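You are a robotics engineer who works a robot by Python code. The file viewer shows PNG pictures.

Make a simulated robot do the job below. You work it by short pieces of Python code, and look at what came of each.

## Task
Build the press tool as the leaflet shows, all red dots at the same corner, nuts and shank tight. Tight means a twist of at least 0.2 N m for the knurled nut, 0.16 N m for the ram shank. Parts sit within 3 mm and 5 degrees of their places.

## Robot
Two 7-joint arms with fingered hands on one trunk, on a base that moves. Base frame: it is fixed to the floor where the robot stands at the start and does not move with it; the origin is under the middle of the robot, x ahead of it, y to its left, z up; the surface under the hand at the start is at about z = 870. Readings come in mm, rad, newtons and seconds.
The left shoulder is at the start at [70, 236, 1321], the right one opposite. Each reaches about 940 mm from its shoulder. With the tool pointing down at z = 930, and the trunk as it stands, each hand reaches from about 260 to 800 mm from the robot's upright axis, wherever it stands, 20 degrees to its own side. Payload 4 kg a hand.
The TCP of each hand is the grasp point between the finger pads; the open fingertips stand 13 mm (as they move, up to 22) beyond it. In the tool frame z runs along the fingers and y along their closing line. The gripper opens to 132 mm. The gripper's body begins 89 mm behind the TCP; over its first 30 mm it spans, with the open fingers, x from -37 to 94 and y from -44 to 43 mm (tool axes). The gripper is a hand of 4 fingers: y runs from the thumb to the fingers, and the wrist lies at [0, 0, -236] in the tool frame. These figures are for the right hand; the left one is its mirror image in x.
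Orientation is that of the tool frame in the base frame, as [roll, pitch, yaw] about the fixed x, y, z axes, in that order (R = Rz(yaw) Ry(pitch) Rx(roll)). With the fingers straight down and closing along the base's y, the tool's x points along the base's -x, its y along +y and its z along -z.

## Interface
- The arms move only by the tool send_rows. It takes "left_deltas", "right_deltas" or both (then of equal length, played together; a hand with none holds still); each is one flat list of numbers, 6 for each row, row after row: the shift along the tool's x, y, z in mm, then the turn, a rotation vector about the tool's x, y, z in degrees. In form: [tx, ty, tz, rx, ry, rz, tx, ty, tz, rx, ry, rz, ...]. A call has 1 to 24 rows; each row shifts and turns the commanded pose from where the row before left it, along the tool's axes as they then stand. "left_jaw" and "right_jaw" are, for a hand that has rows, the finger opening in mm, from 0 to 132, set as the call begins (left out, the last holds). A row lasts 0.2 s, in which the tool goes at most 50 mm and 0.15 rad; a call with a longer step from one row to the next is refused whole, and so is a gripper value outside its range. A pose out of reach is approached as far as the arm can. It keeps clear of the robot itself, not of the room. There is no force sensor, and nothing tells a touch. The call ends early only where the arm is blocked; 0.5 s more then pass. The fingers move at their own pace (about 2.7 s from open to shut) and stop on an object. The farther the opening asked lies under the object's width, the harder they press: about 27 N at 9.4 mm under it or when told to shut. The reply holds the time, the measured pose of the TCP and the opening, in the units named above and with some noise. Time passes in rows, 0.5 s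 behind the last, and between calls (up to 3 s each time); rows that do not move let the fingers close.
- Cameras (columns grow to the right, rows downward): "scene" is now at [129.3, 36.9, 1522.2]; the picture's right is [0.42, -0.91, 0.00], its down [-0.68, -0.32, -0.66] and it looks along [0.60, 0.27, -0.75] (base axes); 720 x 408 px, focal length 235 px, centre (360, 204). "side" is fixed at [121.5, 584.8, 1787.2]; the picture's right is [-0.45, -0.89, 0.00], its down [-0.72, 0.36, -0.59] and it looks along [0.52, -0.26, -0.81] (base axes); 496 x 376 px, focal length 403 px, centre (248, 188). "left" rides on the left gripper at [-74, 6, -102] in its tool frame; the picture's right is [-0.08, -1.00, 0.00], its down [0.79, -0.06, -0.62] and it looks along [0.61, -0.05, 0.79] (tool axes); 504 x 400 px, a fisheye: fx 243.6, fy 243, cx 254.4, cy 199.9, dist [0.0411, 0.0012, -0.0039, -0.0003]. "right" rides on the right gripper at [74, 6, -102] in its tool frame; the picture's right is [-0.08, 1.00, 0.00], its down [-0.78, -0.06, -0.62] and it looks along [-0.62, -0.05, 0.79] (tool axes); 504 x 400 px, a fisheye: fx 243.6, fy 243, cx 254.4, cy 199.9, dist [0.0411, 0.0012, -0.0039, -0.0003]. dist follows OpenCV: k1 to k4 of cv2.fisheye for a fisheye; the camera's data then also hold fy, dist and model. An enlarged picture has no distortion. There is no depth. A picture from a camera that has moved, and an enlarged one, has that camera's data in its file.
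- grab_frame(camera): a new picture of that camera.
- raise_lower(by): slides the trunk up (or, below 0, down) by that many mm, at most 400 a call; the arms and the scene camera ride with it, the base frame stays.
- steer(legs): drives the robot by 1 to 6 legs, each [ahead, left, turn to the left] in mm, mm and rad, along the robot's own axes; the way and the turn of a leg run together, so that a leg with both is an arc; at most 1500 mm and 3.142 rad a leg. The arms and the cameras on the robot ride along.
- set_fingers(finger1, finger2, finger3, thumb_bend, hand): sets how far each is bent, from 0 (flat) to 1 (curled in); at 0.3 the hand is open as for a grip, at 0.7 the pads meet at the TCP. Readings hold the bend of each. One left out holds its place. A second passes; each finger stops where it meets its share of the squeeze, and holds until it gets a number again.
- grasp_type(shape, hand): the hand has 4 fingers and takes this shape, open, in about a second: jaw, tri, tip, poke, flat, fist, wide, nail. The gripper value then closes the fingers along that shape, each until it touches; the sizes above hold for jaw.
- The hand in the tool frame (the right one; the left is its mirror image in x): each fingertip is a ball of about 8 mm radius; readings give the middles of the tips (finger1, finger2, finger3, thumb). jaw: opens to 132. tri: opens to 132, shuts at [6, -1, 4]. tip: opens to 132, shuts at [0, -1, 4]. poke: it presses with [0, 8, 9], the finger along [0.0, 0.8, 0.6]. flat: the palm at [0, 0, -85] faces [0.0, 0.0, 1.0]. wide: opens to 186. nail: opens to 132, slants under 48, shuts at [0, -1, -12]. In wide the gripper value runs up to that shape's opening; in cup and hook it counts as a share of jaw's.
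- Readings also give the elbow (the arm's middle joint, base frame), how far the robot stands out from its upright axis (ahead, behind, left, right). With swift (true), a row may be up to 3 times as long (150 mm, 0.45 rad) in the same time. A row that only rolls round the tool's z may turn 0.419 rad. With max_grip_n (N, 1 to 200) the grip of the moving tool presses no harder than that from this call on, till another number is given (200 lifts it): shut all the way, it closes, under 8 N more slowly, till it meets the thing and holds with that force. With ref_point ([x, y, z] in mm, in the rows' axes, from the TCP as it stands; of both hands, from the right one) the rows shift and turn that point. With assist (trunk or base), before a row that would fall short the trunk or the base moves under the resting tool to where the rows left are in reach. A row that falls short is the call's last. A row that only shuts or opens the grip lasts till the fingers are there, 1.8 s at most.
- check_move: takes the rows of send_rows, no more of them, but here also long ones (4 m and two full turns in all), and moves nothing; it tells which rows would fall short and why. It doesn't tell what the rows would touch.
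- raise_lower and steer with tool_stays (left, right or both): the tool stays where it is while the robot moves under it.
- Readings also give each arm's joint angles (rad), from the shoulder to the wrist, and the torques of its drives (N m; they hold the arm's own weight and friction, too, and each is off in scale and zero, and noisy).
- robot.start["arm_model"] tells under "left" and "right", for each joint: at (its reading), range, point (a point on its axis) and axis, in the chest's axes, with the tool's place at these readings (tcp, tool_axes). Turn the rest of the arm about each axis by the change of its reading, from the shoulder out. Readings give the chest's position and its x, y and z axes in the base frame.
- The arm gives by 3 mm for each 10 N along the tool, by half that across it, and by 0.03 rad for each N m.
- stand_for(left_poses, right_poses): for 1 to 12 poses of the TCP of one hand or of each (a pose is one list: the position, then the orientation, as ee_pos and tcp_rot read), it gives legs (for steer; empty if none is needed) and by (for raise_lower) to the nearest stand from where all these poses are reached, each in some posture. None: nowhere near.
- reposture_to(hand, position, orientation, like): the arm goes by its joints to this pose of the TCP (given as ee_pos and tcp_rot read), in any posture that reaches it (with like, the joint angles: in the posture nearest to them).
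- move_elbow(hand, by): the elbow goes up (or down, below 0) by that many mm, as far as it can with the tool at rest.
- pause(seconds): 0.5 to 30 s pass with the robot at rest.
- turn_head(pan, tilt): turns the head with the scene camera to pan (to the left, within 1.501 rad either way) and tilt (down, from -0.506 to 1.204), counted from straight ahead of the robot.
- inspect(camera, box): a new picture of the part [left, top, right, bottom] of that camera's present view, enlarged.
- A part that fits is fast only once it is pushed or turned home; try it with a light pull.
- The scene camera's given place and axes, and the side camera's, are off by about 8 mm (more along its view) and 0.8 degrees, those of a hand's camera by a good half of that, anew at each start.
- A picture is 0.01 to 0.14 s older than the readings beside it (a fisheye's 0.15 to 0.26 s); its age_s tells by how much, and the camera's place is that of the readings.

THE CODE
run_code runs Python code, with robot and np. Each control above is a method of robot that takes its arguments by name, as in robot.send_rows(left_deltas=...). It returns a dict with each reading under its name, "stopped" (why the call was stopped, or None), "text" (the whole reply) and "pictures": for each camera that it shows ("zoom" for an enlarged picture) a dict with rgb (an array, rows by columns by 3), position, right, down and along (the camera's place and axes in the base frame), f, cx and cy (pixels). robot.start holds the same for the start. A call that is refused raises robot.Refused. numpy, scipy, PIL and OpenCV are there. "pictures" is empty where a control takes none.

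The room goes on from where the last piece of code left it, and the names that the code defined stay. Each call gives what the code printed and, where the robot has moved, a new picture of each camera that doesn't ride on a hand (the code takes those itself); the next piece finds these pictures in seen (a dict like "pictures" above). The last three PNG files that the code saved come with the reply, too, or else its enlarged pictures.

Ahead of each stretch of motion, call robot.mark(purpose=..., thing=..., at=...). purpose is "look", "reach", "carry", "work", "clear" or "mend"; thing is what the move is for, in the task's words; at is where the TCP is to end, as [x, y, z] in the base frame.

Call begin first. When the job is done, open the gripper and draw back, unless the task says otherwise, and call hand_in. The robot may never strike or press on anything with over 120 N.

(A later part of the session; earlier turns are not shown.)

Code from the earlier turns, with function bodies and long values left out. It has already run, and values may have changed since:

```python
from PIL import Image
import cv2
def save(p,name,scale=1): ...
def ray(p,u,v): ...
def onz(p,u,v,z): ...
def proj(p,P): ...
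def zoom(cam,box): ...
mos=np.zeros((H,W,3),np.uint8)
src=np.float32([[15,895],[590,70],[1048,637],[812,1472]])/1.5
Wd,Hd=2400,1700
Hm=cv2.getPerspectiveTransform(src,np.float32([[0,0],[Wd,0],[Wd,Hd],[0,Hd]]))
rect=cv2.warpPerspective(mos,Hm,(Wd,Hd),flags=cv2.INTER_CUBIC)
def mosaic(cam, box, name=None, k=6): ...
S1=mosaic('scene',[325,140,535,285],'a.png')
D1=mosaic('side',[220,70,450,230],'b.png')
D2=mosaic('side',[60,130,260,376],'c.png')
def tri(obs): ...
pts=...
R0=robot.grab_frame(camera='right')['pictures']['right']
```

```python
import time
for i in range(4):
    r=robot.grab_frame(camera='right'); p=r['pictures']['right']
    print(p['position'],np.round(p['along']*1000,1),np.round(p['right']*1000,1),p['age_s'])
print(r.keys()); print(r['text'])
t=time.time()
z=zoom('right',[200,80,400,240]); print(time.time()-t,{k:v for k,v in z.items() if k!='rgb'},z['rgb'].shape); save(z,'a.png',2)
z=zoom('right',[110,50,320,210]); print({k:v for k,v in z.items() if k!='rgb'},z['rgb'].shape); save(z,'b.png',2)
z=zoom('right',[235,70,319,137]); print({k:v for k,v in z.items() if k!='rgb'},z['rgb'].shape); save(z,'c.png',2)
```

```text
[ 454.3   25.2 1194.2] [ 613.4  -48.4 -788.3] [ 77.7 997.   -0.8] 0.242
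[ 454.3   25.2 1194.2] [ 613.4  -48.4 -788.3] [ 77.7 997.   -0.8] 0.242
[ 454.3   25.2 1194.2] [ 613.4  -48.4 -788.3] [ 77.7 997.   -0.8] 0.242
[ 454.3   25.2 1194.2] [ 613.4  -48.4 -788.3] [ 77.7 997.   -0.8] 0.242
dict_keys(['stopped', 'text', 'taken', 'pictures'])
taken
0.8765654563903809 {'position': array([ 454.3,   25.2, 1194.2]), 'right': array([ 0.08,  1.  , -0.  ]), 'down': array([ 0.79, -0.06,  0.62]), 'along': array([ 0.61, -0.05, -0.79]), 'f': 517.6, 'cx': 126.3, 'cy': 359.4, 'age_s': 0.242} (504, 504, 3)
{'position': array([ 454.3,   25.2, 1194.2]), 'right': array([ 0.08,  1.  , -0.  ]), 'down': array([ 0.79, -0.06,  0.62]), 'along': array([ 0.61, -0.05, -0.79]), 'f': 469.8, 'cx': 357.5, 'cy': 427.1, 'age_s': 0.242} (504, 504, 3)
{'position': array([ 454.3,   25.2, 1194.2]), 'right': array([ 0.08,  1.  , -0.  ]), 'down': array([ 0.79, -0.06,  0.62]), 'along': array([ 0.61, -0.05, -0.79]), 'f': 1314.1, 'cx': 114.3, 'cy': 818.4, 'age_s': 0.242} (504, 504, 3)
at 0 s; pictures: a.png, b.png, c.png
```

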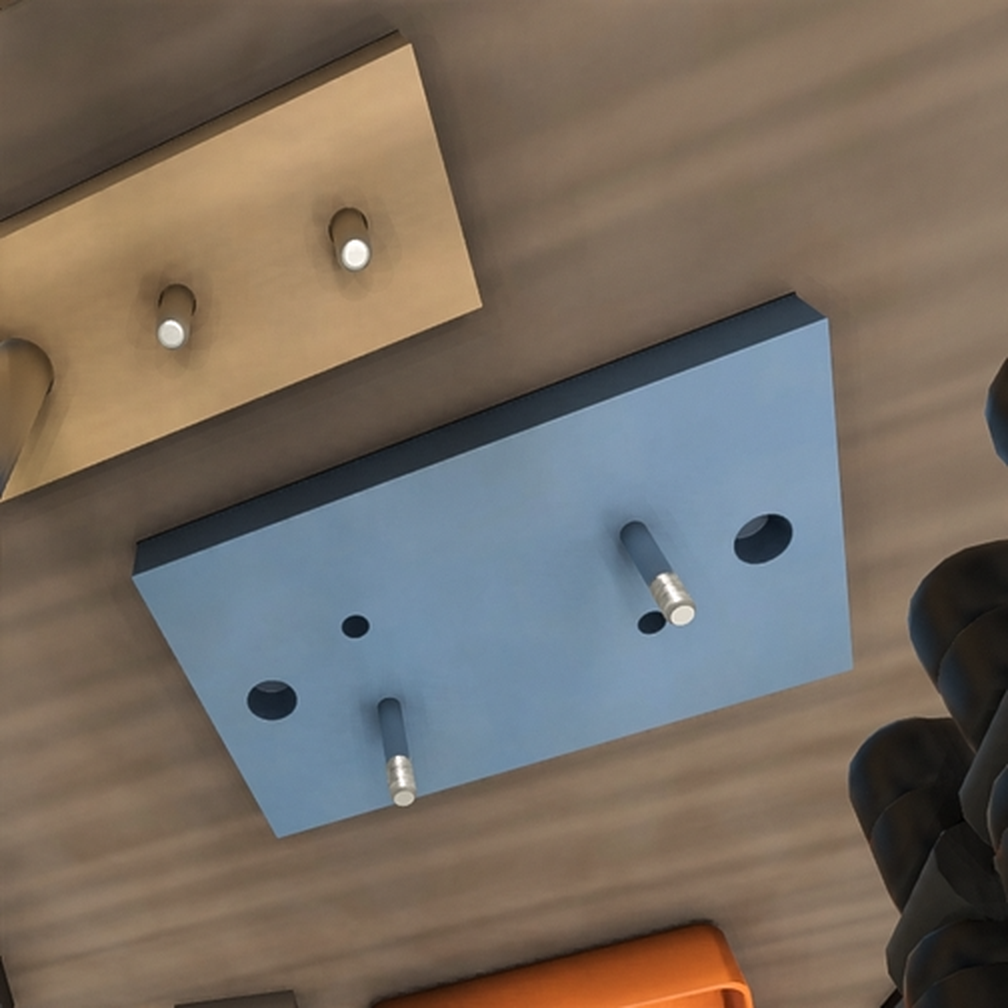

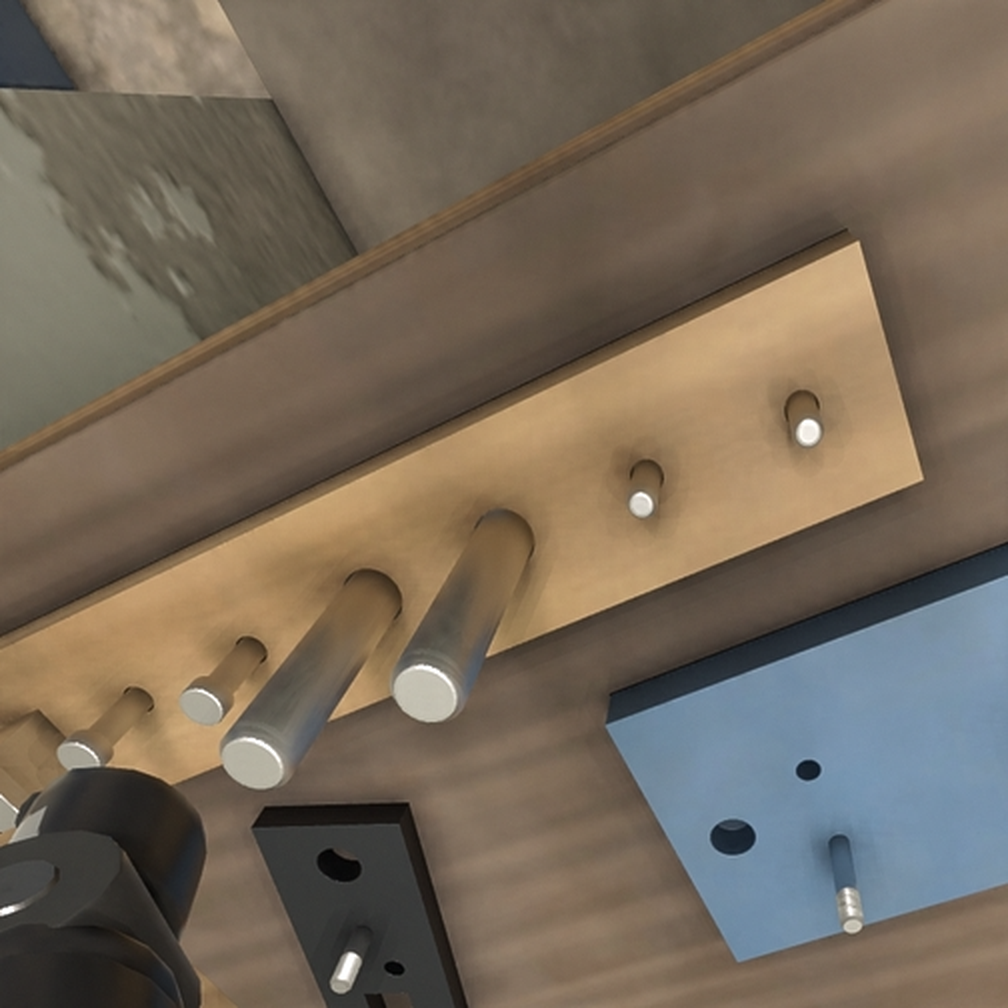

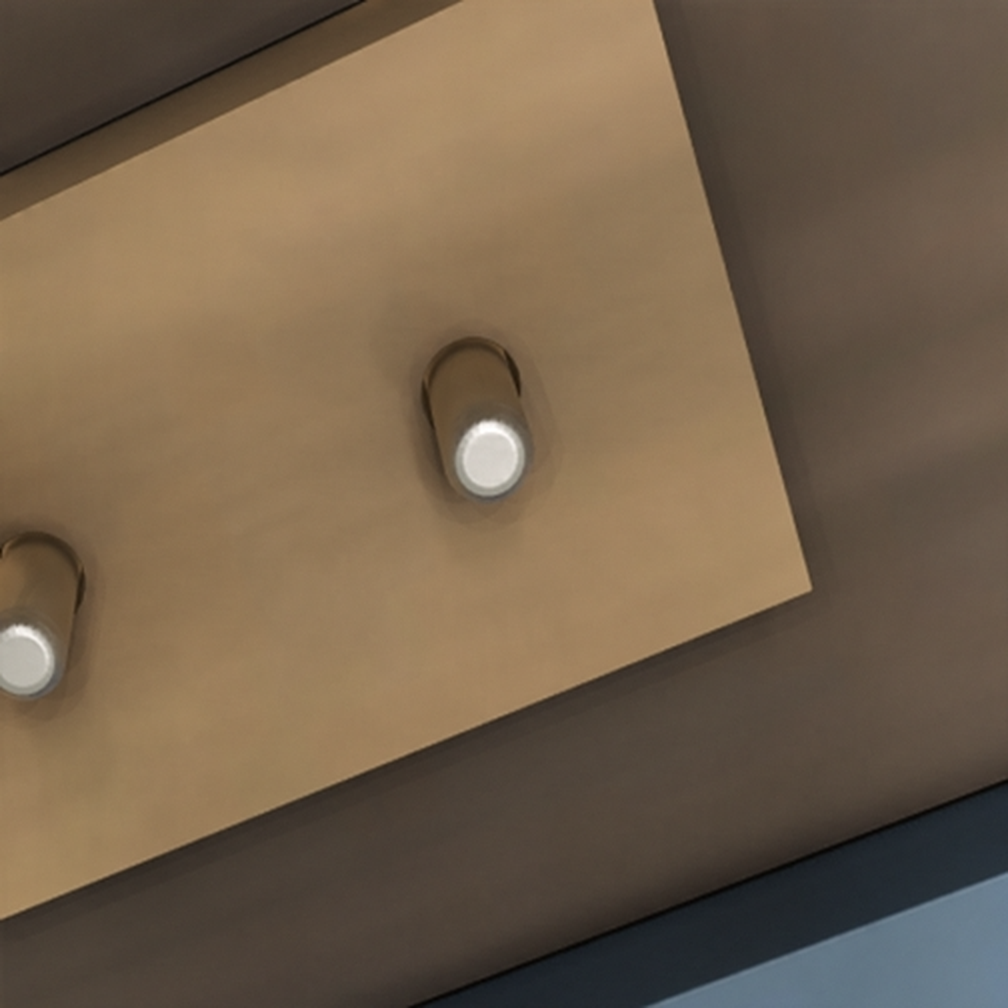

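```python
lib=r'''
import numpy as np, cv2, pickle
from PIL import Image
from scipy.spatial.transform import Rotation as Rot
from scipy.optimize import least_squares
from scipy.ndimage import map_coordinates, gaussian_filter
CAL={c:np.zeros(6) for c in ['scene','side','left','right']}   # camera-frame shift (mm), rotvec (rad)
def given(p):
    R=np.stack([p['right'],p['down'],p['along']],1).astype(float)
    U,_,Vt=np.linalg.svd(R); return np.array(p['position'],float),U@Vt
def pose(p):
    if 'fix' in p: return p['fix']
    o,R=given(p); d=CAL[p['cam']]
    return o+R@d[:3],R@Rot.from_rotvec(d[3:]).as_matrix()
def isfish(p): return p.get('model')=='fisheye'
def nrm(p,u,v):
    if isfish(p):
        K=np.array([[p['f'],0,p['cx']],[0,p.get('fy',p['f']),p['cy']],[0,0,1]])
        xy=cv2.fisheye.undistortPoints(np.array([[[u,v]]],float),K,np.array(p['dist'],float))[0,0]
    else: xy=[(u-p['cx'])/p['f'],(v-p['cy'])/p['f']]
    d=np.array([xy[0],xy[1],1.]); return d/np.linalg.norm(d)
def ray(p,u,v): return pose(p)[1]@nrm(p,u,v)
def onz(p,u,v,z):
    d=ray(p,u,v); o=pose(p)[0]; return o+d*(z-o[2])/d[2]
def projc(p,c):
    if isfish(p):
        r=np.hypot(c[:,0],c[:,1]); th=np.arctan2(r,c[:,2]); k=p['dist']
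        td=th*(1+k[0]*th**2+k[1]*th**4+k[2]*th**6+k[3]*th**8); s=td/np.maximum(r,1e-9)
        return np.stack([p['f']*c[:,0]*s+p['cx'],p.get('fy',p['f'])*c[:,1]*s+p['cy']],-1)
    return np.stack([p['f']*c[:,0]/c[:,2]+p['cx'],p['f']*c[:,1]/c[:,2]+p['cy']],-1)
def proj(p,P):
    o,R=pose(p); return projc(p,(np.atleast_2d(np.array(P,float))-o)@R)
def tri(obs):
    A=np.zeros((3,3));b=np.zeros(3);L=[]
    for p,u,v in obs:
        d=ray(p,u,v);o=pose(p)[0];M=np.eye(3)-np.outer(d,d);A+=M;b+=M@o;L.append((M,o))
    X=np.linalg.solve(A,b)
    return X,[round(float(np.linalg.norm(M@(X-o))),2) for M,o in L]
def grab(cam):
    p=robot.grab_frame(camera=cam)['pictures'][cam]; p['cam']=cam; return p
def zoom(cam,box):
    p=robot.inspect(camera=cam,box=[int(round(b)) for b in box])['pictures']['zoom']; p['cam']=cam; return p
def look(cam,P,half=20,base=None):
    "enlargement round 3D point(s) P, half = margin in mm"
    b=base or grab(cam); P=np.atleast_2d(np.array(P,float)); o,R=pose(b)
    Q=np.concatenate([P+half*s*R[:,i] for i in (0,1) for s in (-1,1)])
    uv=proj(b,Q); h,w=b['rgb'].shape[:2]
    c=(uv.min(0)+uv.max(0))/2; sz=uv.max(0)-uv.min(0)
    if cam in('left','right'): sz=np.maximum(sz,60)
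    else: sz=np.maximum(sz,[w/6,h/6])
    sz=np.minimum(sz,[w,h]); lo=np.clip(c-sz/2,0,np.array([w,h])-sz)
    return zoom(cam,[lo[0],lo[1],lo[0]+sz[0],lo[1]+sz[1]])
def samp(p,uv,img=None):
    img=p['rgb'] if img is None else img
    return np.stack([map_coordinates(img[...,k].astype(np.float32),[uv[...,1]-0.5,uv[...,0]-0.5],order=1,mode='nearest') for k in range(3)],-1)
def frame(n):
    n=np.array(n,float);n/=np.linalg.norm(n);a=np.array([1.,0,0]);a=a-n*(a@n);a/=np.linalg.norm(a);return a,np.cross(n,a)
def circ(C,r,n=(0,0,1),N=72):
    a,b=frame(n);t=np.linspace(0,2*np.pi,N);return np.array(C)+r*(np.outer(np.cos(t),a)+np.outer(np.sin(t),b))
def fitcirc(p,C,r,win=1.5,sign=0,n=(0,0,1),fixr=False,arc=None,it=3):
    "circle in the plane through C; sign=+1: brighter outside. returns centre, radius, rms, share of inliers"
    C=np.array(C,float);a,b=frame(n);t=np.linspace(0,2*np.pi,90,endpoint=False)
    if arc is not None: t=np.radians(np.linspace(arc[0],arc[1],70))
    img=gaussian_filter(p['rgb'].astype(np.float32),(0.8,0.8,0))
    D=np.outer(np.cos(t),a)+np.outer(np.sin(t),b)
    for k in range(it):
        rr=r+np.linspace(-win,win,61)
        P=C+D[:,None,:]*rr[None,:,None]
        I=samp(p,proj(p,P.reshape(-1,3)).reshape(len(t),-1,2),img)
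        G=np.gradient(I,axis=1)
        g=np.linalg.norm(G,axis=-1) if sign==0 else sign*G.sum(-1)
        j=np.argmax(g[:,1:-1],1)+1; i=np.arange(len(t)); gm=g[i,j]
        jj=np.array([ (lambda w,ix:(w*ix).sum()/max(w.sum(),1e-9))(np.clip(g[q,max(0,j[q]-6):j[q]+7]-0.6*gm[q],0,None),np.arange(61)[max(0,j[q]-6):j[q]+7]) for q in i])
        re=np.interp(jj,np.arange(61),rr); w=np.clip(gm/np.median(np.abs(gm)),0,1)
        xy=np.stack([re*np.cos(t),re*np.sin(t)],1)
        f=lambda x:w*(np.linalg.norm(xy-x[:2],axis=1)-(r if fixr else x[2]))
        s=least_squares(f,[0,0,r],loss='cauchy',f_scale=win/12)
        C=C+s.x[0]*a+s.x[1]*b
        if not fixr: r=s.x[2]
        e=np.abs(f(s.x)); win=max(win*0.65,0.5)
    inl=e<0.2
    return C,float(r),float(np.sqrt(np.mean(e[inl]**2))) if inl.any() else 9,float((inl&(w>0.3)).mean())
def show(p,name=None,curves=(),pts=(),scale=2,crop=None,gamma=1):
    im=p['rgb']
    if gamma!=1: im=(255*(im/255.)**gamma).astype(np.uint8)
    im=cv2.resize(im,None,fx=scale,fy=scale,interpolation=cv2.INTER_CUBIC)
    for c in curves:
        uv=proj(p,c)*scale-0.5; cv2.polylines(im,[np.int32(np.clip(uv,-1e4,1e4)*16)],False,(0,255,0),1,cv2.LINE_AA,4)
    for q in pts:
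        u,v=np.clip(proj(p,q)[0]*scale-0.5,-1e4,1e4); cv2.drawMarker(im,(int(round(u)),int(round(v))),(255,0,255),cv2.MARKER_CROSS,9,1)
    if crop: im=im[crop[1]:crop[3],crop[0]:crop[2]]
    if name: Image.fromarray(im).save(name)
    return im
def sheet(ims,name,cols=None):
    cols=cols or len(ims);h=max(i.shape[0] for i in ims);w=max(i.shape[1] for i in ims);rows=-(-len(ims)//cols)
    o=np.zeros((h*rows,w*cols,3),np.uint8)
    for k,i in enumerate(ims): o[k//cols*h:k//cols*h+i.shape[0],k%cols*w:k%cols*w+i.shape[1]]=i
    Image.fromarray(o).save(name)
def ortho(p,C,half,res=0.2,ang=0,gamma=1):
    "view from above of the plane z=C[2]; up = direction ang (rad) from base x, right = 90 deg clockwise of it"
    hx,hy=(half,half) if np.isscalar(half) else half
    up=np.array([np.cos(ang),np.sin(ang),0]);rt=np.array([np.sin(ang),-np.cos(ang),0])
    xs=np.arange(-hx,hx,res)+res/2;ys=np.arange(-hy,hy,res)+res/2
    P=np.array(C,float)+xs[None,:,None]*rt-ys[:,None,None]*up
    uv=proj(p,P.reshape(-1,3)).reshape(len(ys),len(xs),2).astype(np.float32)-0.5
    im=cv2.remap(p['rgb'],uv[...,0],uv[...,1],cv2.INTER_CUBIC)
    if gamma!=1: im=(255*(im/255.)**gamma).astype(np.uint8)
    return im
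'''
open('lib.py','w').write(lib); exec(lib)
S1['cam']='scene';D1['cam']='side';D2['cam']='side'
RA=zoom('right',[200,80,400,240]); RB=zoom('right',[110,50,320,210]); RC=zoom('right',[215,235,375,320]); RD=zoom('right',[130,175,215,280])
save(RC,'a.png',2); save(RD,'b.png',2)
LA=zoom('left',[110,0,200,70]); save(LA,'c.png',1)
```

```text
at 0 s; pictures: a.png, b.png, c.png
```

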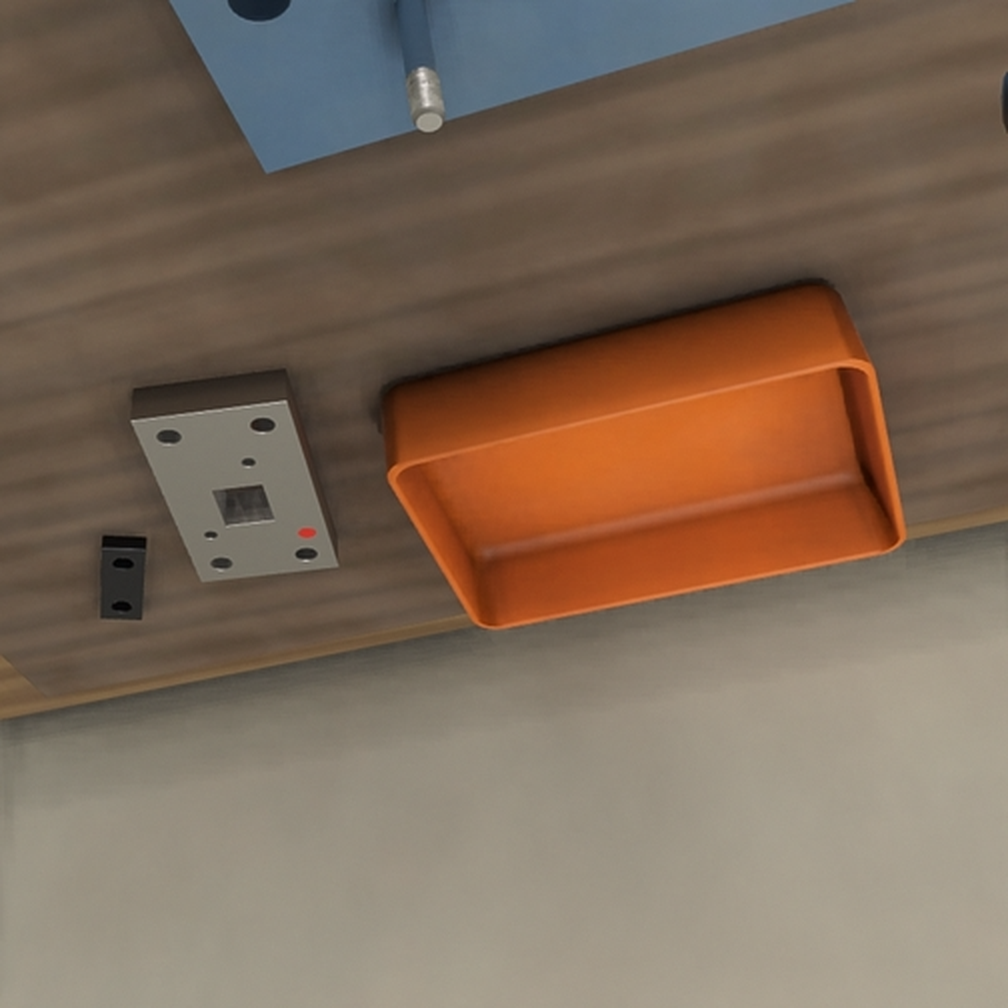

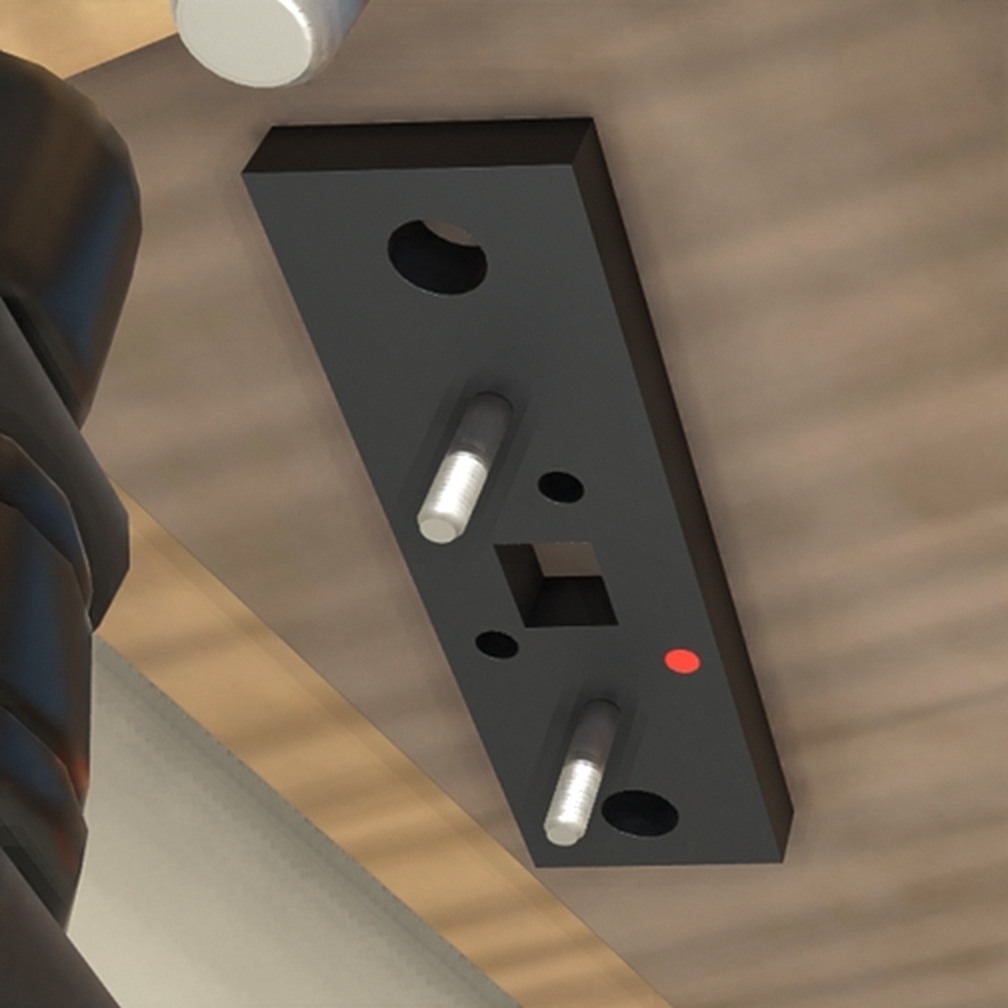

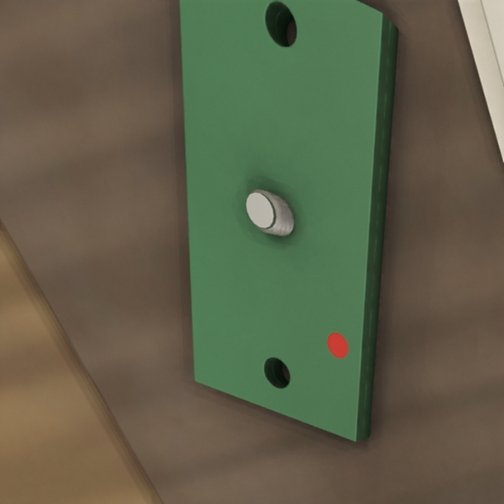

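```python
lib2=r'''
from scipy.sparse import lil_matrix
OBS=[]; ZG={}; PRI={}; LM={}; ZV={}; SHOT={}; DIST=[]
def skey(p): return (p['cam'],)+tuple(np.round(np.array(p['position'],float),1))+tuple(np.round(np.array(p['along'],float),4))
def ob(p,name,u,v,s=1.0):
    o,R=given(p); OBS.append(dict(k=skey(p),cam=p['cam'],o=o,R=R,n=name,d=nrm(p,u,v),s=s/p['f']))
def ob3(p,name,P,s=0.5):
    u,v=proj(p,P)[0]; ob(p,name,u,v,s)
TCPC={'right':np.array([0.,0,126]),'left':np.array([0.,0,126])}
def solve(verbose=True,sp=0.35,sr=0.0015):
    names=sorted({o['n'] for o in OBS}); shots=sorted({o['k'] for o in OBS}); cams=['scene','side','left','right']
    groups=sorted({ZG[n] for n in names if n in ZG})
    for n in names:
        if n not in LM:
            A=np.zeros((3,3));b=np.zeros(3)
            for o in OBS:
                if o['n']==n:
                    d=o['R']@o['d'];M=np.eye(3)-np.outer(d,d);A+=M;b+=M@o['o']
            A[2,2]+=1e-3;b[2]+=1e-3*890; LM[n]=np.linalg.solve(A,b)
    ni={n:i for i,n in enumerate(names)};si={k:i for i,k in enumerate(shots)};gi={g:i for i,g in enumerate(groups)}
    x0=np.concatenate([np.concatenate([CAL[c]*[1,1,1,100,100,100] for c in cams])]+[SHOT.get(k,np.zeros(6))*[1,1,1,100,100,100] for k in shots]+[LM[n] for n in names]+[[ZV.get(g,890.) for g in groups]])
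    a=24;b=a+6*len(shots);c=b+3*len(names)
    oc=np.array([cams.index(o['cam']) for o in OBS]);os_=np.array([si[o['k']] for o in OBS]);on=np.array([ni[o['n']] for o in OBS])
    O=np.array([o['o'] for o in OBS]);RR=np.array([o['R'] for o in OBS]);DD=np.array([o['d'] for o in OBS]);SS=np.array([o['s'] for o in OBS])
    E1=np.cross(DD,[0,1,0]);E1/=np.linalg.norm(E1,axis=1)[:,None];E2=np.cross(DD,E1)
    piv=np.array([TCPC.get(o['cam'],np.zeros(3)) for o in OBS])
    sc=np.array([[5,5,8,.8,.8,.8],[5,5,8,.8,.8,.8],[3,3,4,.5,.5,.5],[3,3,4,.5,.5,.5]])
    ss=np.array([[sp]*3+[sr*100]*3 if k[0] in('left','right') else ([1e-3]*6 if k[0]=='side' else [.7]*3+[.15]*3) for k in shots])
    def res(x,full=False):
        C=x[:a].reshape(4,6);S=x[a:b].reshape(-1,6);L=x[b:c].reshape(-1,3);Z=x[c:]
        q=np.einsum('nji,nj->ni',RR,L[on]-O)
        q=Rot.from_rotvec(-S[os_,3:]/100).apply(q-S[os_,:3]-piv)+piv
        q=Rot.from_rotvec(-C[oc,3:]/100).apply(q-C[oc,:3])
        dist=np.linalg.norm(q,axis=1);q=q/dist[:,None]
        e=np.stack([(q*E1).sum(1),(q*E2).sum(1)],1)
        if full: return e*dist[:,None],e/SS[:,None]
        e=e/SS[:,None]; e=np.sign(e)*np.sqrt(2*4*(np.sqrt(1+e*e/4)-1))
        r=[e.ravel(),(C/sc).ravel(),(S/ss).ravel()]
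        r.append([(L[ni[n],2]-Z[gi[ZG[n]]])/0.1 for n in names if n in ZG])
        for n,(P,s) in PRI.items():
            if n in ni: r.append((L[ni[n]]-P)/s)
            elif n in gi: r.append([(Z[gi[n]]-P)/s])
        r.append([(np.linalg.norm(L[ni[m]]-L[ni[n]])-d)/s for m,n,d,s in DIST if m in ni and n in ni])
        r.append((L[:,2]-890)/300)
        return np.concatenate(r)
    s=least_squares(res,x0,method='trf',max_nfev=40)
    x=s.x; cov=np.linalg.inv(s.jac.T@s.jac); sd=np.sqrt(np.diag(cov))
    for i,cn in enumerate(cams): CAL[cn]=x[6*i:6*i+6]/[1,1,1,100,100,100]
    for k in shots: SHOT[k]=x[a+6*si[k]:a+6*si[k]+6]/[1,1,1,100,100,100]
    global SD; SD={}
    for n in names: LM[n]=x[b+3*ni[n]:b+3*ni[n]+3].copy(); SD[n]=sd[b+3*ni[n]:b+3*ni[n]+3]
    for g in groups: ZV[g]=x[c+gi[g]]
    mm,en=res(x,True)
    if verbose:
        print('cost',round(s.cost,1),'n',2*len(OBS))
        for i,cn in enumerate(cams): print(cn,x[6*i:6*i+6],'+-',sd[6*i:6*i+6])
        print({g:(round(ZV[g],2),round(sd[c+gi[g]],2)) for g in groups})
        for o,m,e in zip(OBS,mm,en):
            if np.abs(e).max()>3.5: print('  out',o['cam'],o['n'],m)
def pose(p):
    if 'fix' in p: return p['fix']
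    o,R=given(p); d=CAL[p['cam']]; s=SHOT.get(skey(p))
    if s is not None:
        pv=TCPC.get(p['cam'],np.zeros(3)); Q=Rot.from_rotvec(s[3:]).as_matrix()
        o=o+R@(s[:3]+pv-Q@pv); R=R@Q
    return o+R@d[:3],R@Rot.from_rotvec(d[3:]).as_matrix()
'''
open('lib2.py','w').write(lib2); exec(lib2)
LA['cam']='left'
for n,(u,v) in dict(N1=(185,105),N2=(76,201),N3=(277,250),s1a=(324,140),s1b=(297,165),bBL=(324,380),bFL=(311,546),bFR=(692,578),hL=(357,461),hR=(640,486),dhR=(578,505),stR=(589,405),
    d1=(529,646),d2=(624,655),p1=(763,585),p2=(869,596),pu1=(924,668),pu2=(1024,680),kdot=(915,428),khF=(961,381),khN=(925,578),kpF=(980,457),kpN=(925,497),ksF=(975,388),ksN=(955,496),
    rBL=(470,616),rFL=(469,722),sp1=(168,243),kFL=(918,347),kFR=(1015,377)).items(): ob(S1,n,u,v,1.2)
for n,(u,v) in dict(N3=(129,591),stR=(650,497),hR=(708,540),d1=(858,747),d2=(919,688),p1=(1022,533),p2=(1078,477),pu2=(1147,458),kdot=(799,308),khF=(779,236),ksF=(827,236),kpF=(865,295),bFR=(837,585),bBR=(639,450),
    die1=(410,193),die2=(459,170),die3=(562,261),die4=(512,286),diedot=(423,211),diep1=(483,191),diep2=(500,256),s2a=(487,107),s2b=(511,146),kFL=(714,234),kFR=(803,200)).items(): ob(D1,n,u,v,1.2)
for n,(u,v) in dict(N1=(764,153),N2=(821,358),N3=(1088,232),sp1=(1064,311),s1a=(948,74),s1b=(961,124),N4=(452,365),shank=(362,452),sp2=(152,882),y1=(560,1046),y2=(504,1126),y3=(322,1014),y4=(381,940),ydot=(533,1021),yp1=(460,1097),yp2=(408,986),
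    g1=(706,1405),g2=(679,1159),gdot=(758,1347),gs=(686,1268),gc1=(628,1461),gc2=(794,1422)).items(): ob(D2,n,u,v,1.2)
for n,(u,v) in dict(g1=(277,372),g2=(281,23),gdot=(338,345),gs=(260,209),gc1=(195,380),gc2=(356,441)).items(): ob(LA,n,u,v,1)
for n,(u,v) in dict(d1=(355,253),d2=(171,333),rBL=(482,306),rFL=(411,44),bFL=(828,319),bBL=(853,669),bFR=(132,578),bBR=(278,837),hL=(763,538),hR=(272,700),dhR=(355,626),dhL=(651,622),stL=(681,615),stR=(403,798)).items(): ob(RA,n,u/2,v/2,0.7)
for n,(u,v) in dict(p1=(425,692),p2=(253,762),pu1=(202,706),pu2=(80,753)).items(): ob(RB,n,u/2,v/2,0.7)
for n,(u,v) in dict(die1=(306,553),die2=(220,563),die3=(168,437),die4=(262,425),diedot=(307,532),diep1=(210,535),diep2=(248,462),s2a=(121,606),s2b=(122,563)).items(): ob(RC,n,u/2,v/2,0.7)
for n,(u,v) in dict(khN=(437,257),khF=(640,813),kpN=(561,487),kpF=(496,644),kdot=(682,661),ksN=(439,529),ksF=(564,834),kFL=(783,862),kFR=(536,867),kNL=(572,165),kNR=(243,173)).items(): ob(RD,n,u/2,v/2,0.7)
for g,ns in dict(base='bBL bFL bFR bBR hL hR dhR dhL',nut='N1 N2 N3 N4',strip='s1a s1b s2a s2b',blk='kdot khF khN kpF kpN kFL kFR kNL kNR',rack='rBL rFL',die='die1 die2 die3 die4 diedot diep1 diep2',stud='stL stR',dow='d1 d2',pil='p1 p2',pun='pu1 pu2',kst='ksF ksN',spr='sp1 sp2',grn='g1 g2 gdot gc1 gc2',yel='y1 y2 y3 y4 ydot yp1 yp2').items():
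    for n in ns.split(): ZG[n]=g
PRI['yel']=(880,3); PRI['shank']=(np.array([800,650,915.]),np.array([1e3,1e3,5]))
solve()
for n in LM: print(n,LM[n],SD[n])
```

```text
cost 24.2 n 242
scene [ 0.06 -7.85 -3.92  1.32  0.8   0.37] +- [2.8  2.83 4.25 0.35 0.36 0.33]
side [-0.2  -4.96 -4.38  0.3   0.88 -0.04] +- [3.48 3.13 5.7  0.31 0.35 0.31]
left [ 1.38  2.19  6.6  -0.43  0.19 -0.02] +- [2.53 2.89 3.02 0.47 0.45 0.45]
right [ 1.49 -0.58  4.69 -0.35 -0.13 -0.16] +- [2.48 2.24 3.42 0.3  0.32 0.32]
{'base': (np.float64(919.38), np.float64(4.22)), 'blk': (np.float64(913.36), np.float64(4.59)), 'die': (np.float64(912.02), np.float64(4.5)), 'dow': (np.float64(948.73), np.float64(3.98)), 'grn': (np.float64(895.13), np.float64(7.5)), 'kst': (np.float64(943.27), np.float64(4.43)), 'nut': (np.float64(911.66), np.float64(4.59)), 'pil': (np.float64(1015.24), np.float64(3.77)), 'pun': (np.float64(961.0), np.float64(4.19)), 'rack': (np.float64(924.57), np.float64(4.35)), 'spr': (np.float64(956.14), np.float64(4.25)), 'strip': (np.float64(904.28), np.float64(4.68)), 'stud': (np.float64(963.44), np.float64(4.02)), 'yel': (np.float64(880.01), np.float64(3.0))}
N1 [875.27 389.68 911.67] [5.07 3.1  4.59]
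N2 [750.92 412.12 911.66] [4.2  2.95 4.59]
N3 [762.29 272.15 911.66] [4.24 2.66 4.58]
N4 [821.44 561.2  911.66] [4.79 3.75 4.59]
bBL [663.09 202.07 919.38] [3.64 2.58 4.22]
bBR [724.44  14.11 919.38] [4.05 3.02 4.22]
bFL [550.63 165.42 919.37] [3.08 2.43 4.22]
bFR [612.56 -22.39 919.37] [3.44 3.05 4.22]
d1 [518.49  43.65 948.73] [2.98 2.63 3.98]
d2 [532.4    1.2  948.73] [3.06 2.82 3.98]
dhL [640.3  135.17 919.38] [3.53 2.59 4.22]
dhR [634.85  43.8  919.38] [3.51 2.78 4.22]
die1 [939.05  16.22 912.02] [5.51 3.38 4.51]
die2 [943.42 -17.28 912.02] [5.58 3.53 4.51]
die3 [859.06 -28.79 912.03] [4.95 3.43 4.51]
die4 [854.69   4.59 912.02] [4.89 3.27 4.51]
diedot [923.96  17.19 912.02] [5.4  3.35 4.51]
diep1 [923.22 -19.69 912.02] [5.42 3.5  4.51]
diep2 [876.54  -1.76 912.02] [5.05 3.34 4.51]
g1 [364.34 618.84 895.13] [2.73 3.67 7.5 ]
g2 [449.02 596.96 895.13] [3.19 3.5  7.5 ]
gc1 [359.57 649.17 895.13] [2.76 3.96 7.5 ]
gc2 [345.4  593.95 895.14] [2.66 3.44 7.5 ]
gdot [373.98 595.45 895.13] [2.74 3.46 7.5 ]
gs [406.73 608.24 908.65] [2.9  3.6  7.61]
hL [613.46 163.12 919.38] [3.37 2.5  4.22]
hR [661.76  16.24 919.37] [3.67 2.92 4.22]
kFL [ 841.26 -112.76  913.36] [5.16 3.87 4.59]
kFR [ 839.54 -168.01  913.36] [5.2  4.24 4.59]
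kNL [ 651.02 -105.16  913.36] [3.78 3.58 4.59]
kNR [ 648.55 -159.76  913.36] [3.93 3.98 4.59]
kdot [ 773.86 -118.27  913.36] [4.65 3.81 4.59]
khF [ 822.24 -139.84  913.36] [5.03 4.02 4.59]
khN [ 668.32 -133.65  913.35] [3.92 3.8  4.59]
kpF [ 766.18 -154.04  913.36] [4.63 4.05 4.59]
kpN [ 723.89 -128.41  913.36] [4.3  3.82 4.59]
ksF [ 787.89 -138.22  943.26] [4.81 3.95 4.43]
ksN [ 703.18 -135.05  943.27] [4.2  3.83 4.43]
p1 [ 546.44  -41.7  1015.25] [3.13 3.02 3.77]
p2 [ 560.48  -84.13 1015.23] [3.24 3.3  3.77]
pu1 [ 574.   -125.42  961.  ] [3.42 3.62 4.19]
pu2 [ 586.24 -167.1   961.  ] [3.55 3.93 4.19]
rBL [539.33  76.25 924.57] [3.15 2.57 4.35]
rFL [482.91  58.11 924.57] [2.93 2.58 4.35]
s1a [888.55 287.49 904.28] [5.12 2.92 4.68]
s1b [855.68 295.22 904.28] [4.87 2.86 4.68]
s2a [987.86 -62.81 904.28] [6.11 3.88 4.68]
s2b [954.38 -57.91 904.28] [5.84 3.79 4.68]
shank [791.37 610.48 914.99] [5.39 3.92 5.  ]
sp1 [695.31 317.07 956.14] [3.77 2.58 4.25]
sp2 [609.52 732.72 956.14] [3.61 4.51 4.25]
stL [608.85 124.85 963.44] [3.32 2.55 4.02]
stR [667.43  54.29 963.44] [3.61 2.74 4.01]
y1 [515.73 622.55 880.01] [3.3  3.66 3.  ]
y2 [495.78 651.63 880.01] [3.31 3.75 3.  ]
y3 [569.51 700.69 880.01] [3.56 4.07 3.  ]
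y4 [588.57 671.48 880.01] [3.57 3.92 3.  ]
ydot [529.91 628.61 880.01] [3.34 3.69 3.  ]
yp1 [513.95 663.02 880.01] [3.41 5.23 3.  ]
yp2 [565.42 667.59 880.01] [3.5  3.91 3.  ]
at 0 s; pictures: none, as the robot has not moved
```

```python
del PRI['yel'], PRI['shank']
for n,(u,v) in dict(bFLb=(311,568),bFRb=(684,601),rFLb=(463,749)).items(): ob(S1,n,u,v,1.2)
for n,(u,v) in dict(bFLb=(795,293),bFRb=(137,541),rFLb=(398,31)).items(): ob(RA,n,u/2,v/2,0.7)
ob(D2,'gc2b',795,1434,2); ob(LA,'gc2b',369,436,1.5)
for n in ['bFLb','bFRb','rFLb','gc2b']: ZG[n]='tab'
for zt in [None,870,880,890]:
    if zt: PRI['tab']=(zt,0.1)
    solve(); print('hL-hR',np.linalg.norm(LM['hL']-LM['hR']),'base',np.linalg.norm(LM['bFL']-LM['bFR']),np.linalg.norm(LM['bFL']-LM['bBL']),'studs',np.linalg.norm(LM['ksF']-LM['ksN']))
    print()
```

```text
cost 29.0 n 258
scene [ 1.35 -7.55 -0.17  1.22  0.9   0.45] +- [2.75 2.81 3.97 0.35 0.36 0.33]
side [-1.34 -4.59  1.74  0.34  1.02 -0.  ] +- [3.43 3.1  5.19 0.31 0.34 0.31]
left [ 0.28  5.95  4.23 -0.66 -0.01 -0.2 ] +- [2.48 2.49 2.8  0.46 0.44 0.45]
right [ 0.79 -0.87  9.08 -0.32 -0.26 -0.13] +- [2.46 2.23 2.94 0.3  0.32 0.32]
{'base': (np.float64(915.62), np.float64(3.95)), 'blk': (np.float64(909.77), np.float64(4.34)), 'die': (np.float64(908.42), np.float64(4.27)), 'dow': (np.float64(945.07), np.float64(3.7)), 'grn': (np.float64(910.33), np.float64(4.43)), 'kst': (np.float64(939.67), np.float64(4.18)), 'nut': (np.float64(908.36), np.float64(4.38)), 'pil': (np.float64(1011.5), np.float64(3.46)), 'pun': (np.float64(957.28), np.float64(3.9)), 'rack': (np.float64(920.71), np.float64(4.07)), 'spr': (np.float64(952.81), np.float64(4.02)), 'strip': (np.float64(900.79), np.float64(4.46)), 'stud': (np.float64(959.81), np.float64(3.75)), 'tab': (np.float64(895.31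), np.float64(4.13)), 'yel': (np.float64(890.0), np.float64(113.39))}
hL-hR 154.66088747842477 base 197.81311451183026 118.21228794306273 studs 84.70495587142796

cost 47.3 n 258
scene [ 2.69 -3.09 -5.43  0.88  0.98  0.44] +- [2.78 2.75 3.91 0.35 0.36 0.33]
side [ -5.9    0.39 -10.71   0.29   0.76  -0.19] +- [3.38 3.03 4.8  0.3  0.33 0.31]
left [-3.8   1.6   8.85 -0.45 -0.12 -0.35] +- [2.4  2.41 2.75 0.45 0.44 0.45]
right [-4.73 -4.31 22.03 -0.11 -0.31 -0.19] +- [2.29 2.17 2.04 0.3  0.32 0.32]
{'base': (np.float64(893.49), np.float64(1.55)), 'blk': (np.float64(886.15), np.float64(2.01)), 'die': (np.float64(885.21), np.float64(1.96)), 'dow': (np.float64(924.74), np.float64(1.58)), 'grn': (np.float64(886.98), np.float64(2.33)), 'kst': (np.float64(917.41), np.float64(2.08)), 'nut': (np.float64(886.02), np.float64(2.43)), 'pil': (np.float64(993.19), np.float64(1.74)), 'pun': (np.float64(936.24), np.float64(1.86)), 'rack': (np.float64(898.56), np.float64(1.85)), 'spr': (np.float64(932.8), np.float64(2.35)), 'strip': (np.float64(877.17), np.float64(2.25)), 'stud': (np.float64(939.65), np.float64(1.77)), 'tab': (np.float64(870.01), np.float64(0.1)), 'yel': (np.float64(890.0), np.float64(113.39))}
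hL-hR 160.05225370976078 base 204.79361500236072 122.03934057183122 studs 87.61919241442476

cost 35.8 n 258
scene [ 2.19 -4.79 -3.35  1.01  0.95  0.44] +- [2.76 2.73 3.9  0.35 0.36 0.33]
side [-4.11 -1.56 -5.81  0.31  0.86 -0.12] +- [3.37 3.02 4.79 0.3  0.34 0.31]
left [-2.24  3.24  7.12 -0.53 -0.07 -0.29] +- [2.39 2.4  2.72 0.45 0.44 0.45]
right [-2.6  -2.98 16.96 -0.19 -0.3  -0.17] +- [2.29 2.16 2.02 0.3  0.32 0.32]
{'base': (np.float64(902.17), np.float64(1.51)), 'blk': (np.float64(895.43), np.float64(1.96)), 'die': (np.float64(894.32), np.float64(1.92)), 'dow': (np.float64(932.71), np.float64(1.55)), 'grn': (np.float64(896.21), np.float64(2.29)), 'kst': (np.float64(926.15), np.float64(2.03)), 'nut': (np.float64(894.77), np.float64(2.38)), 'pil': (np.float64(1000.37), np.float64(1.7)), 'pun': (np.float64(944.5), np.float64(1.82)), 'rack': (np.float64(907.25), np.float64(1.81)), 'spr': (np.float64(940.63), np.float64(2.31)), 'strip': (np.float64(886.44), np.float64(2.2)), 'stud': (np.float64(947.55), np.float64(1.73)), 'tab': (np.float64(880.01), np.float64(0.1)), 'yel': (np.float64(890.0), np.float64(113.39))}
hL-hR 157.93167508692989 base 202.04720625216578 120.53584009970301 studs 86.4737622266017

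cost 29.8 n 258
scene [ 1.65 -6.57 -1.27  1.15  0.92  0.45] +- [2.75 2.72 3.89 0.35 0.36 0.33]
side [-2.3  -3.53 -0.88  0.33  0.96 -0.04] +- [3.35 3.   4.78 0.31 0.34 0.31]
left [-0.61  4.99  5.25 -0.61 -0.03 -0.23] +- [2.39 2.39 2.69 0.46 0.44 0.45]
right [-0.4  -1.61 11.83 -0.28 -0.27 -0.14] +- [2.28 2.16 2.01 0.3  0.32 0.32]
{'base': (np.float64(910.93), np.float64(1.48)), 'blk': (np.float64(904.78), np.float64(1.92)), 'die': (np.float64(903.52), np.float64(1.88)), 'dow': (np.float64(940.77), np.float64(1.52)), 'grn': (np.float64(905.43), np.float64(2.26)), 'kst': (np.float64(934.97), np.float64(1.99)), 'nut': (np.float64(903.63), np.float64(2.33)), 'pil': (np.float64(1007.63), np.float64(1.67)), 'pun': (np.float64(952.83), np.float64(1.78)), 'rack': (np.float64(916.03), np.float64(1.78)), 'spr': (np.float64(948.57), np.float64(2.27)), 'strip': (np.float64(895.8), np.float64(2.16)), 'stud': (np.float64(955.54), np.float64(1.7)), 'tab': (np.float64(890.0), np.float64(0.1)), 'yel': (np.float64(890.0), np.float64(113.39))}
hL-hR 155.79671945269365 base 199.28328034049702 119.01963617000463 studs 85.31923371189679
at 0 s; pictures: none, as the robot has not moved
```

```python
lib3=r'''
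R0_=np.diag([-1.,1,-1])
def Ry(psi,tilt=None):
    R=Rot.from_euler('z',psi,degrees=True).as_matrix()@R0_
    return R if tilt is None else Rot.from_rotvec(np.radians(tilt)).as_matrix()@R
def meas(h,r=None):
    r=r or ST; return np.array(r[h+'_ee_pos'],float),Rot.from_euler('xyz',r[h+'_tcp_rot']).as_matrix()
def yaw(R): return np.degrees(np.arctan2(-R[0,1],R[1,1]))
def tiltof(R):
    return np.degrees(Rot.from_matrix(R@Ry(yaw(R)).T).as_rotvec())[:2]
def upd(r):
    global ST
    if 'right_ee_pos' in r: ST=r; LOG.append({k:v for k,v in r.items() if k not in('pictures','text')})
    if r.get('stopped'): print('STOPPED:',r['stopped'])
    return r
def rep(h,tips=False):
    p,R=meas(h); c,Rc=CMD[h]
    print(h,'t',ST['time_s'],'pos',p,'yaw %.2f'%yaw(R),'tilt',tiltof(R),'| meas-cmd',p-c,np.degrees(Rot.from_matrix(R@Rc.T).as_rotvec()),'| w',ST[h+'_gripper_width'],'q',np.array(ST[h+'_joint angles']))
    if tips: print('  tips',np.array(ST[h+'_fingertips']).tolist(),'bend',ST[h+'_bend'])
def plan(h,wps,v=40,w=8.0,blend=25,n=None,ease=True,start=None):
    "wps: (pos, yaw or R or None[, speed mm/row]); returns poses, one for each row"
    p,R=start or CMD[h]; P=[np.array(p,float)];Rs=[R];V=[]
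    segs=[]
    for wp in wps:
        q=np.array(wp[0],float) if wp[0] is not None else P[-1]; o=wp[1] if len(wp)>1 else None
        Rn=Rs[-1] if o is None else (Ry(o) if np.isscalar(o) else o)
        P.append(q);Rs.append(Rn);V.append(wp[2] if len(wp)>2 else v)
    T=[0];rv=[]
    for i in range(len(V)):
        a=Rot.from_matrix(Rs[i+1]@Rs[i].T).as_rotvec();rv.append(a)
        T.append(T[-1]+max(np.linalg.norm(P[i+1]-P[i])/V[i],np.degrees(np.linalg.norm(a))/w,1e-6))
    T=np.array(T);P=np.array(P)
    def at(t):
        t=min(max(t,0),T[-1]);i=min(np.searchsorted(T,t,side='right')-1,len(V)-1);f=(t-T[i])/(T[i+1]-T[i])
        return P[i]+f*(P[i+1]-P[i]),Rot.from_rotvec(rv[i]*f).as_matrix()@Rs[i]
    if ease and T[-1]>1.5:
        N=n or int(np.ceil(T[-1]+1.6)); wt=np.ones(N)
        wt[0]*=.45;wt[-1]*=.4
        if N>3: wt[1]*=.85;wt[-2]*=.75
    else: N=n or int(np.ceil(T[-1]-1e-6)) or 1; wt=np.ones(N)
    ts=np.cumsum(wt)/wt.sum()*T[-1]
    return [at(t) for t in ts]
def rows(h,poses,start=None):
    p,R=start or CMD[h];out=[]
    for q,Q in poses:
        out+=list(R.T@(q-p))+list(np.degrees(Rot.from_matrix(R.T@Q).as_rotvec()));p,R=q,Q
    return [float(round(x,4)) for x in out]
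def play(plans,jaw={},**kw):
    N=max(len(v) for v in plans.values())
    plans={h:list(v)+[v[-1]]*(N-len(v)) for h,v in plans.items()}
    k=0;nch=-(-N//24);step=-(-N//nch)
    while k<N:
        a=dict(kw)
        for h,v in plans.items():
            a[h+'_deltas']=rows(h,v[k:k+step])
            if jaw.get(h) is not None and k==0: a[h+'_jaw']=float(jaw[h])
        r=upd(robot.send_rows(**a))
        for h,v in plans.items(): CMD[h]=v[min(k+step,N)-1]
        if r.get('stopped'):
            print(r['text'][:400]); return r
        k+=step
    return r
def go(h,wps,jaw=None,v=40,w=8.0,n=None,ease=True,quiet=False,**kw):
    r=play({h:plan(h,wps,v,w,n=n,ease=ease)},{h:jaw},**kw)
    if not quiet: rep(h,jaw is not None)
    return r
def grip(h,jaw,force=None,n=1):
    kw={} if force is None else dict(max_grip_n=force)
    r=play({h:[CMD[h]]*n},{h:jaw},**kw); rep(h,True); return r
def chk(h,wps):
    p,R=CMD[h];poses=[]
    for wp in wps:
        o=wp[1] if len(wp)>1 else None; R=R if o is None else (Ry(o) if np.isscalar(o) else o); poses.append((np.array(wp[0],float),R))
    print(robot.check_move(**{h+'_deltas':rows(h,poses)})['text'])
def mark(p,t,at): robot.mark(purpose=p,thing=t,at=[float(x) for x in at])
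'''
open('lib3.py','w').write(lib3); exec(lib3)
ST=robot.start; LOG=[]
CMD={h:(meas(h)[0],Ry(0)) for h in('left','right')}
del PRI['tab']; del ZG['y1']; 
for n in 'y2 y3 y4 ydot yp1 yp2'.split(): ZG.pop(n)
solve(False)
tgt=[519,43.5,1035]
chk('right',[(tgt,-71.8),([519,43.5,920],-71.8)])
mark('reach','dowel',[519,43.5,940])
r=upd(robot.grasp_type(shape='tip',hand='right')); rep('right',True)
r=go('right',[(tgt,-71.8)],jaw=28)
print(r['text'])
```

```text
every row is in reach
right fingertips at the last pose, as now bent (base frame): [[581.0, 87.0, 914.0], [588.0, 65.0, 914.0], [595.0, 43.0, 914.0], [446.0, 19.0, 915.0]]
right t 0.9 pos [ 528.7   19.5 1092.3] yaw 0.03 tilt [-0.15  0.17] | meas-cmd [-0.2 -0.2 -0.3] [-0.15  0.17  0.03] | w 132.0 q [ 2.    0.08 -1.92  1.51 -1.29  0.44  1.42]
  tips [[22.7, 101.5, -11.0], [0.4, 74.5, 4.8], [-23.0, 101.4, -10.6], [0.0, -75.6, 4.5]] bend [0.03, 0.3, 0.03, 0.27]
right t 4.2 pos [ 518.2   42.  1034. ] yaw -71.48 tilt [0.17 0.21] | meas-cmd [-0.8 -1.5 -1. ] [0.17 0.21 0.32] | w 27.9 q [ 1.87  0.03 -1.91  1.5  -1.26  0.33  2.71]
  tips [[22.7, 103.3, -13.6], [0.1, 21.4, 5.0], [-22.4, 102.7, -13.5], [0.5, -23.5, 4.2]] bend [0.0, 0.62, 0.0, 0.62]
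time_s: 4.2
left_ee_pos: [319.3, 460.1, 1166.1]
left_tcp_rot: [3.141, -0.001, -3.141]
left_gripper_width: 131.7
left_shape: jaw
left_bend: [0.3, 0.3, 0.3, 0.3]
left_fingertips: [[-22.5, 73.6, 5.0], [-0.3, 74.0, 5.2], [23.0, 74.0, 5.0], [0.3, -75.6, 3.9]]
left_joint angles: [0.305, 2.285, -0.264, 2.272, -1.175, 0.574, -2.531]
left_joint torques: [4.05, 10.75, 4.12, -3.65, 0.02, -0.01, -0.04]
left_elbow: [32.4, 504.2, 1540.9]
right_ee_pos: [518.2, 42.0, 1034.0]
right_tcp_rot: [-3.139, -0.004, 1.894]
right_gripper_width: 27.9
right_shape: tip
right_bend: [0.0, 0.62, 0.0, 0.62]
right_fingertips: [[22.7, 103.3, -13.6], [0.1, 21.4, 5.0], [-22.4, 102.7, -13.5], [0.5, -23.5, 4.2]]
right_joint angles: [1.873, 0.031, -1.913, 1.496, -1.258, 0.328, 2.714]
right_joint torques: [25.1, 1.22, 7.49, 0.91, -0.11, 0.06, 0.28]
right_elbow: [405.5, -218.4, 1413.9]
right joints allow a turn about the tool's z of: [0.349, -6.109]
trunk travel left (down, up): [-800.0, 140.0]
robot x, y, heading: [0.5, 0.0, 0.0]
stands out: [635.0, 288.0, 587.0, 302.0]
chest position: [1.5, 1.2, 1323.7]
chest axes: [[1.0, 0.0, -0.0014], [0.0, 1.0, -0.0009], [0.0014, 0.0009, 1.0]]
head pan, tilt: [0.431, 0.852]
at 4 s; pictures: scene, side
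```

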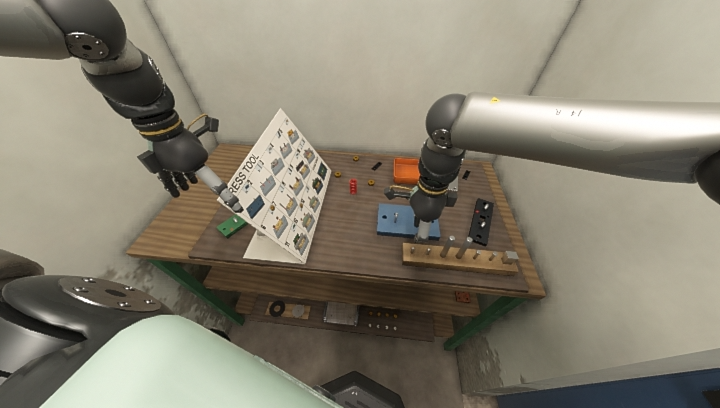

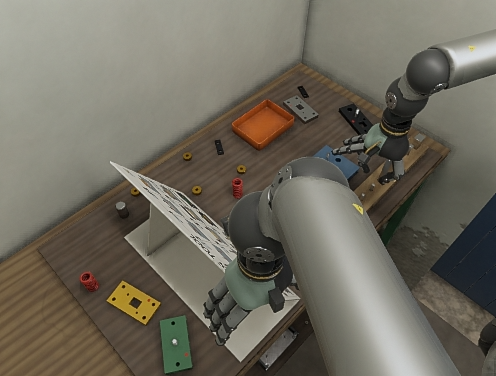

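```python
b=grab('right'); show(b,'a.png',pts=[LM[n] for n in LM],scale=2)
p,R=meas('right')
z1=look('scene',[p,p+[0,0,60]],70); z2=look('side',[p,p+[0,0,60]],90)
tips=[p+R@np.array(t) for t in ST['right_fingertips']]
show(z1,'b.png',pts=tips+[p],scale=1.5); show(z2,'c.png',pts=tips+[p],scale=2)
```

```text
at 4 s; pictures: a.png, b.png, c.png
```

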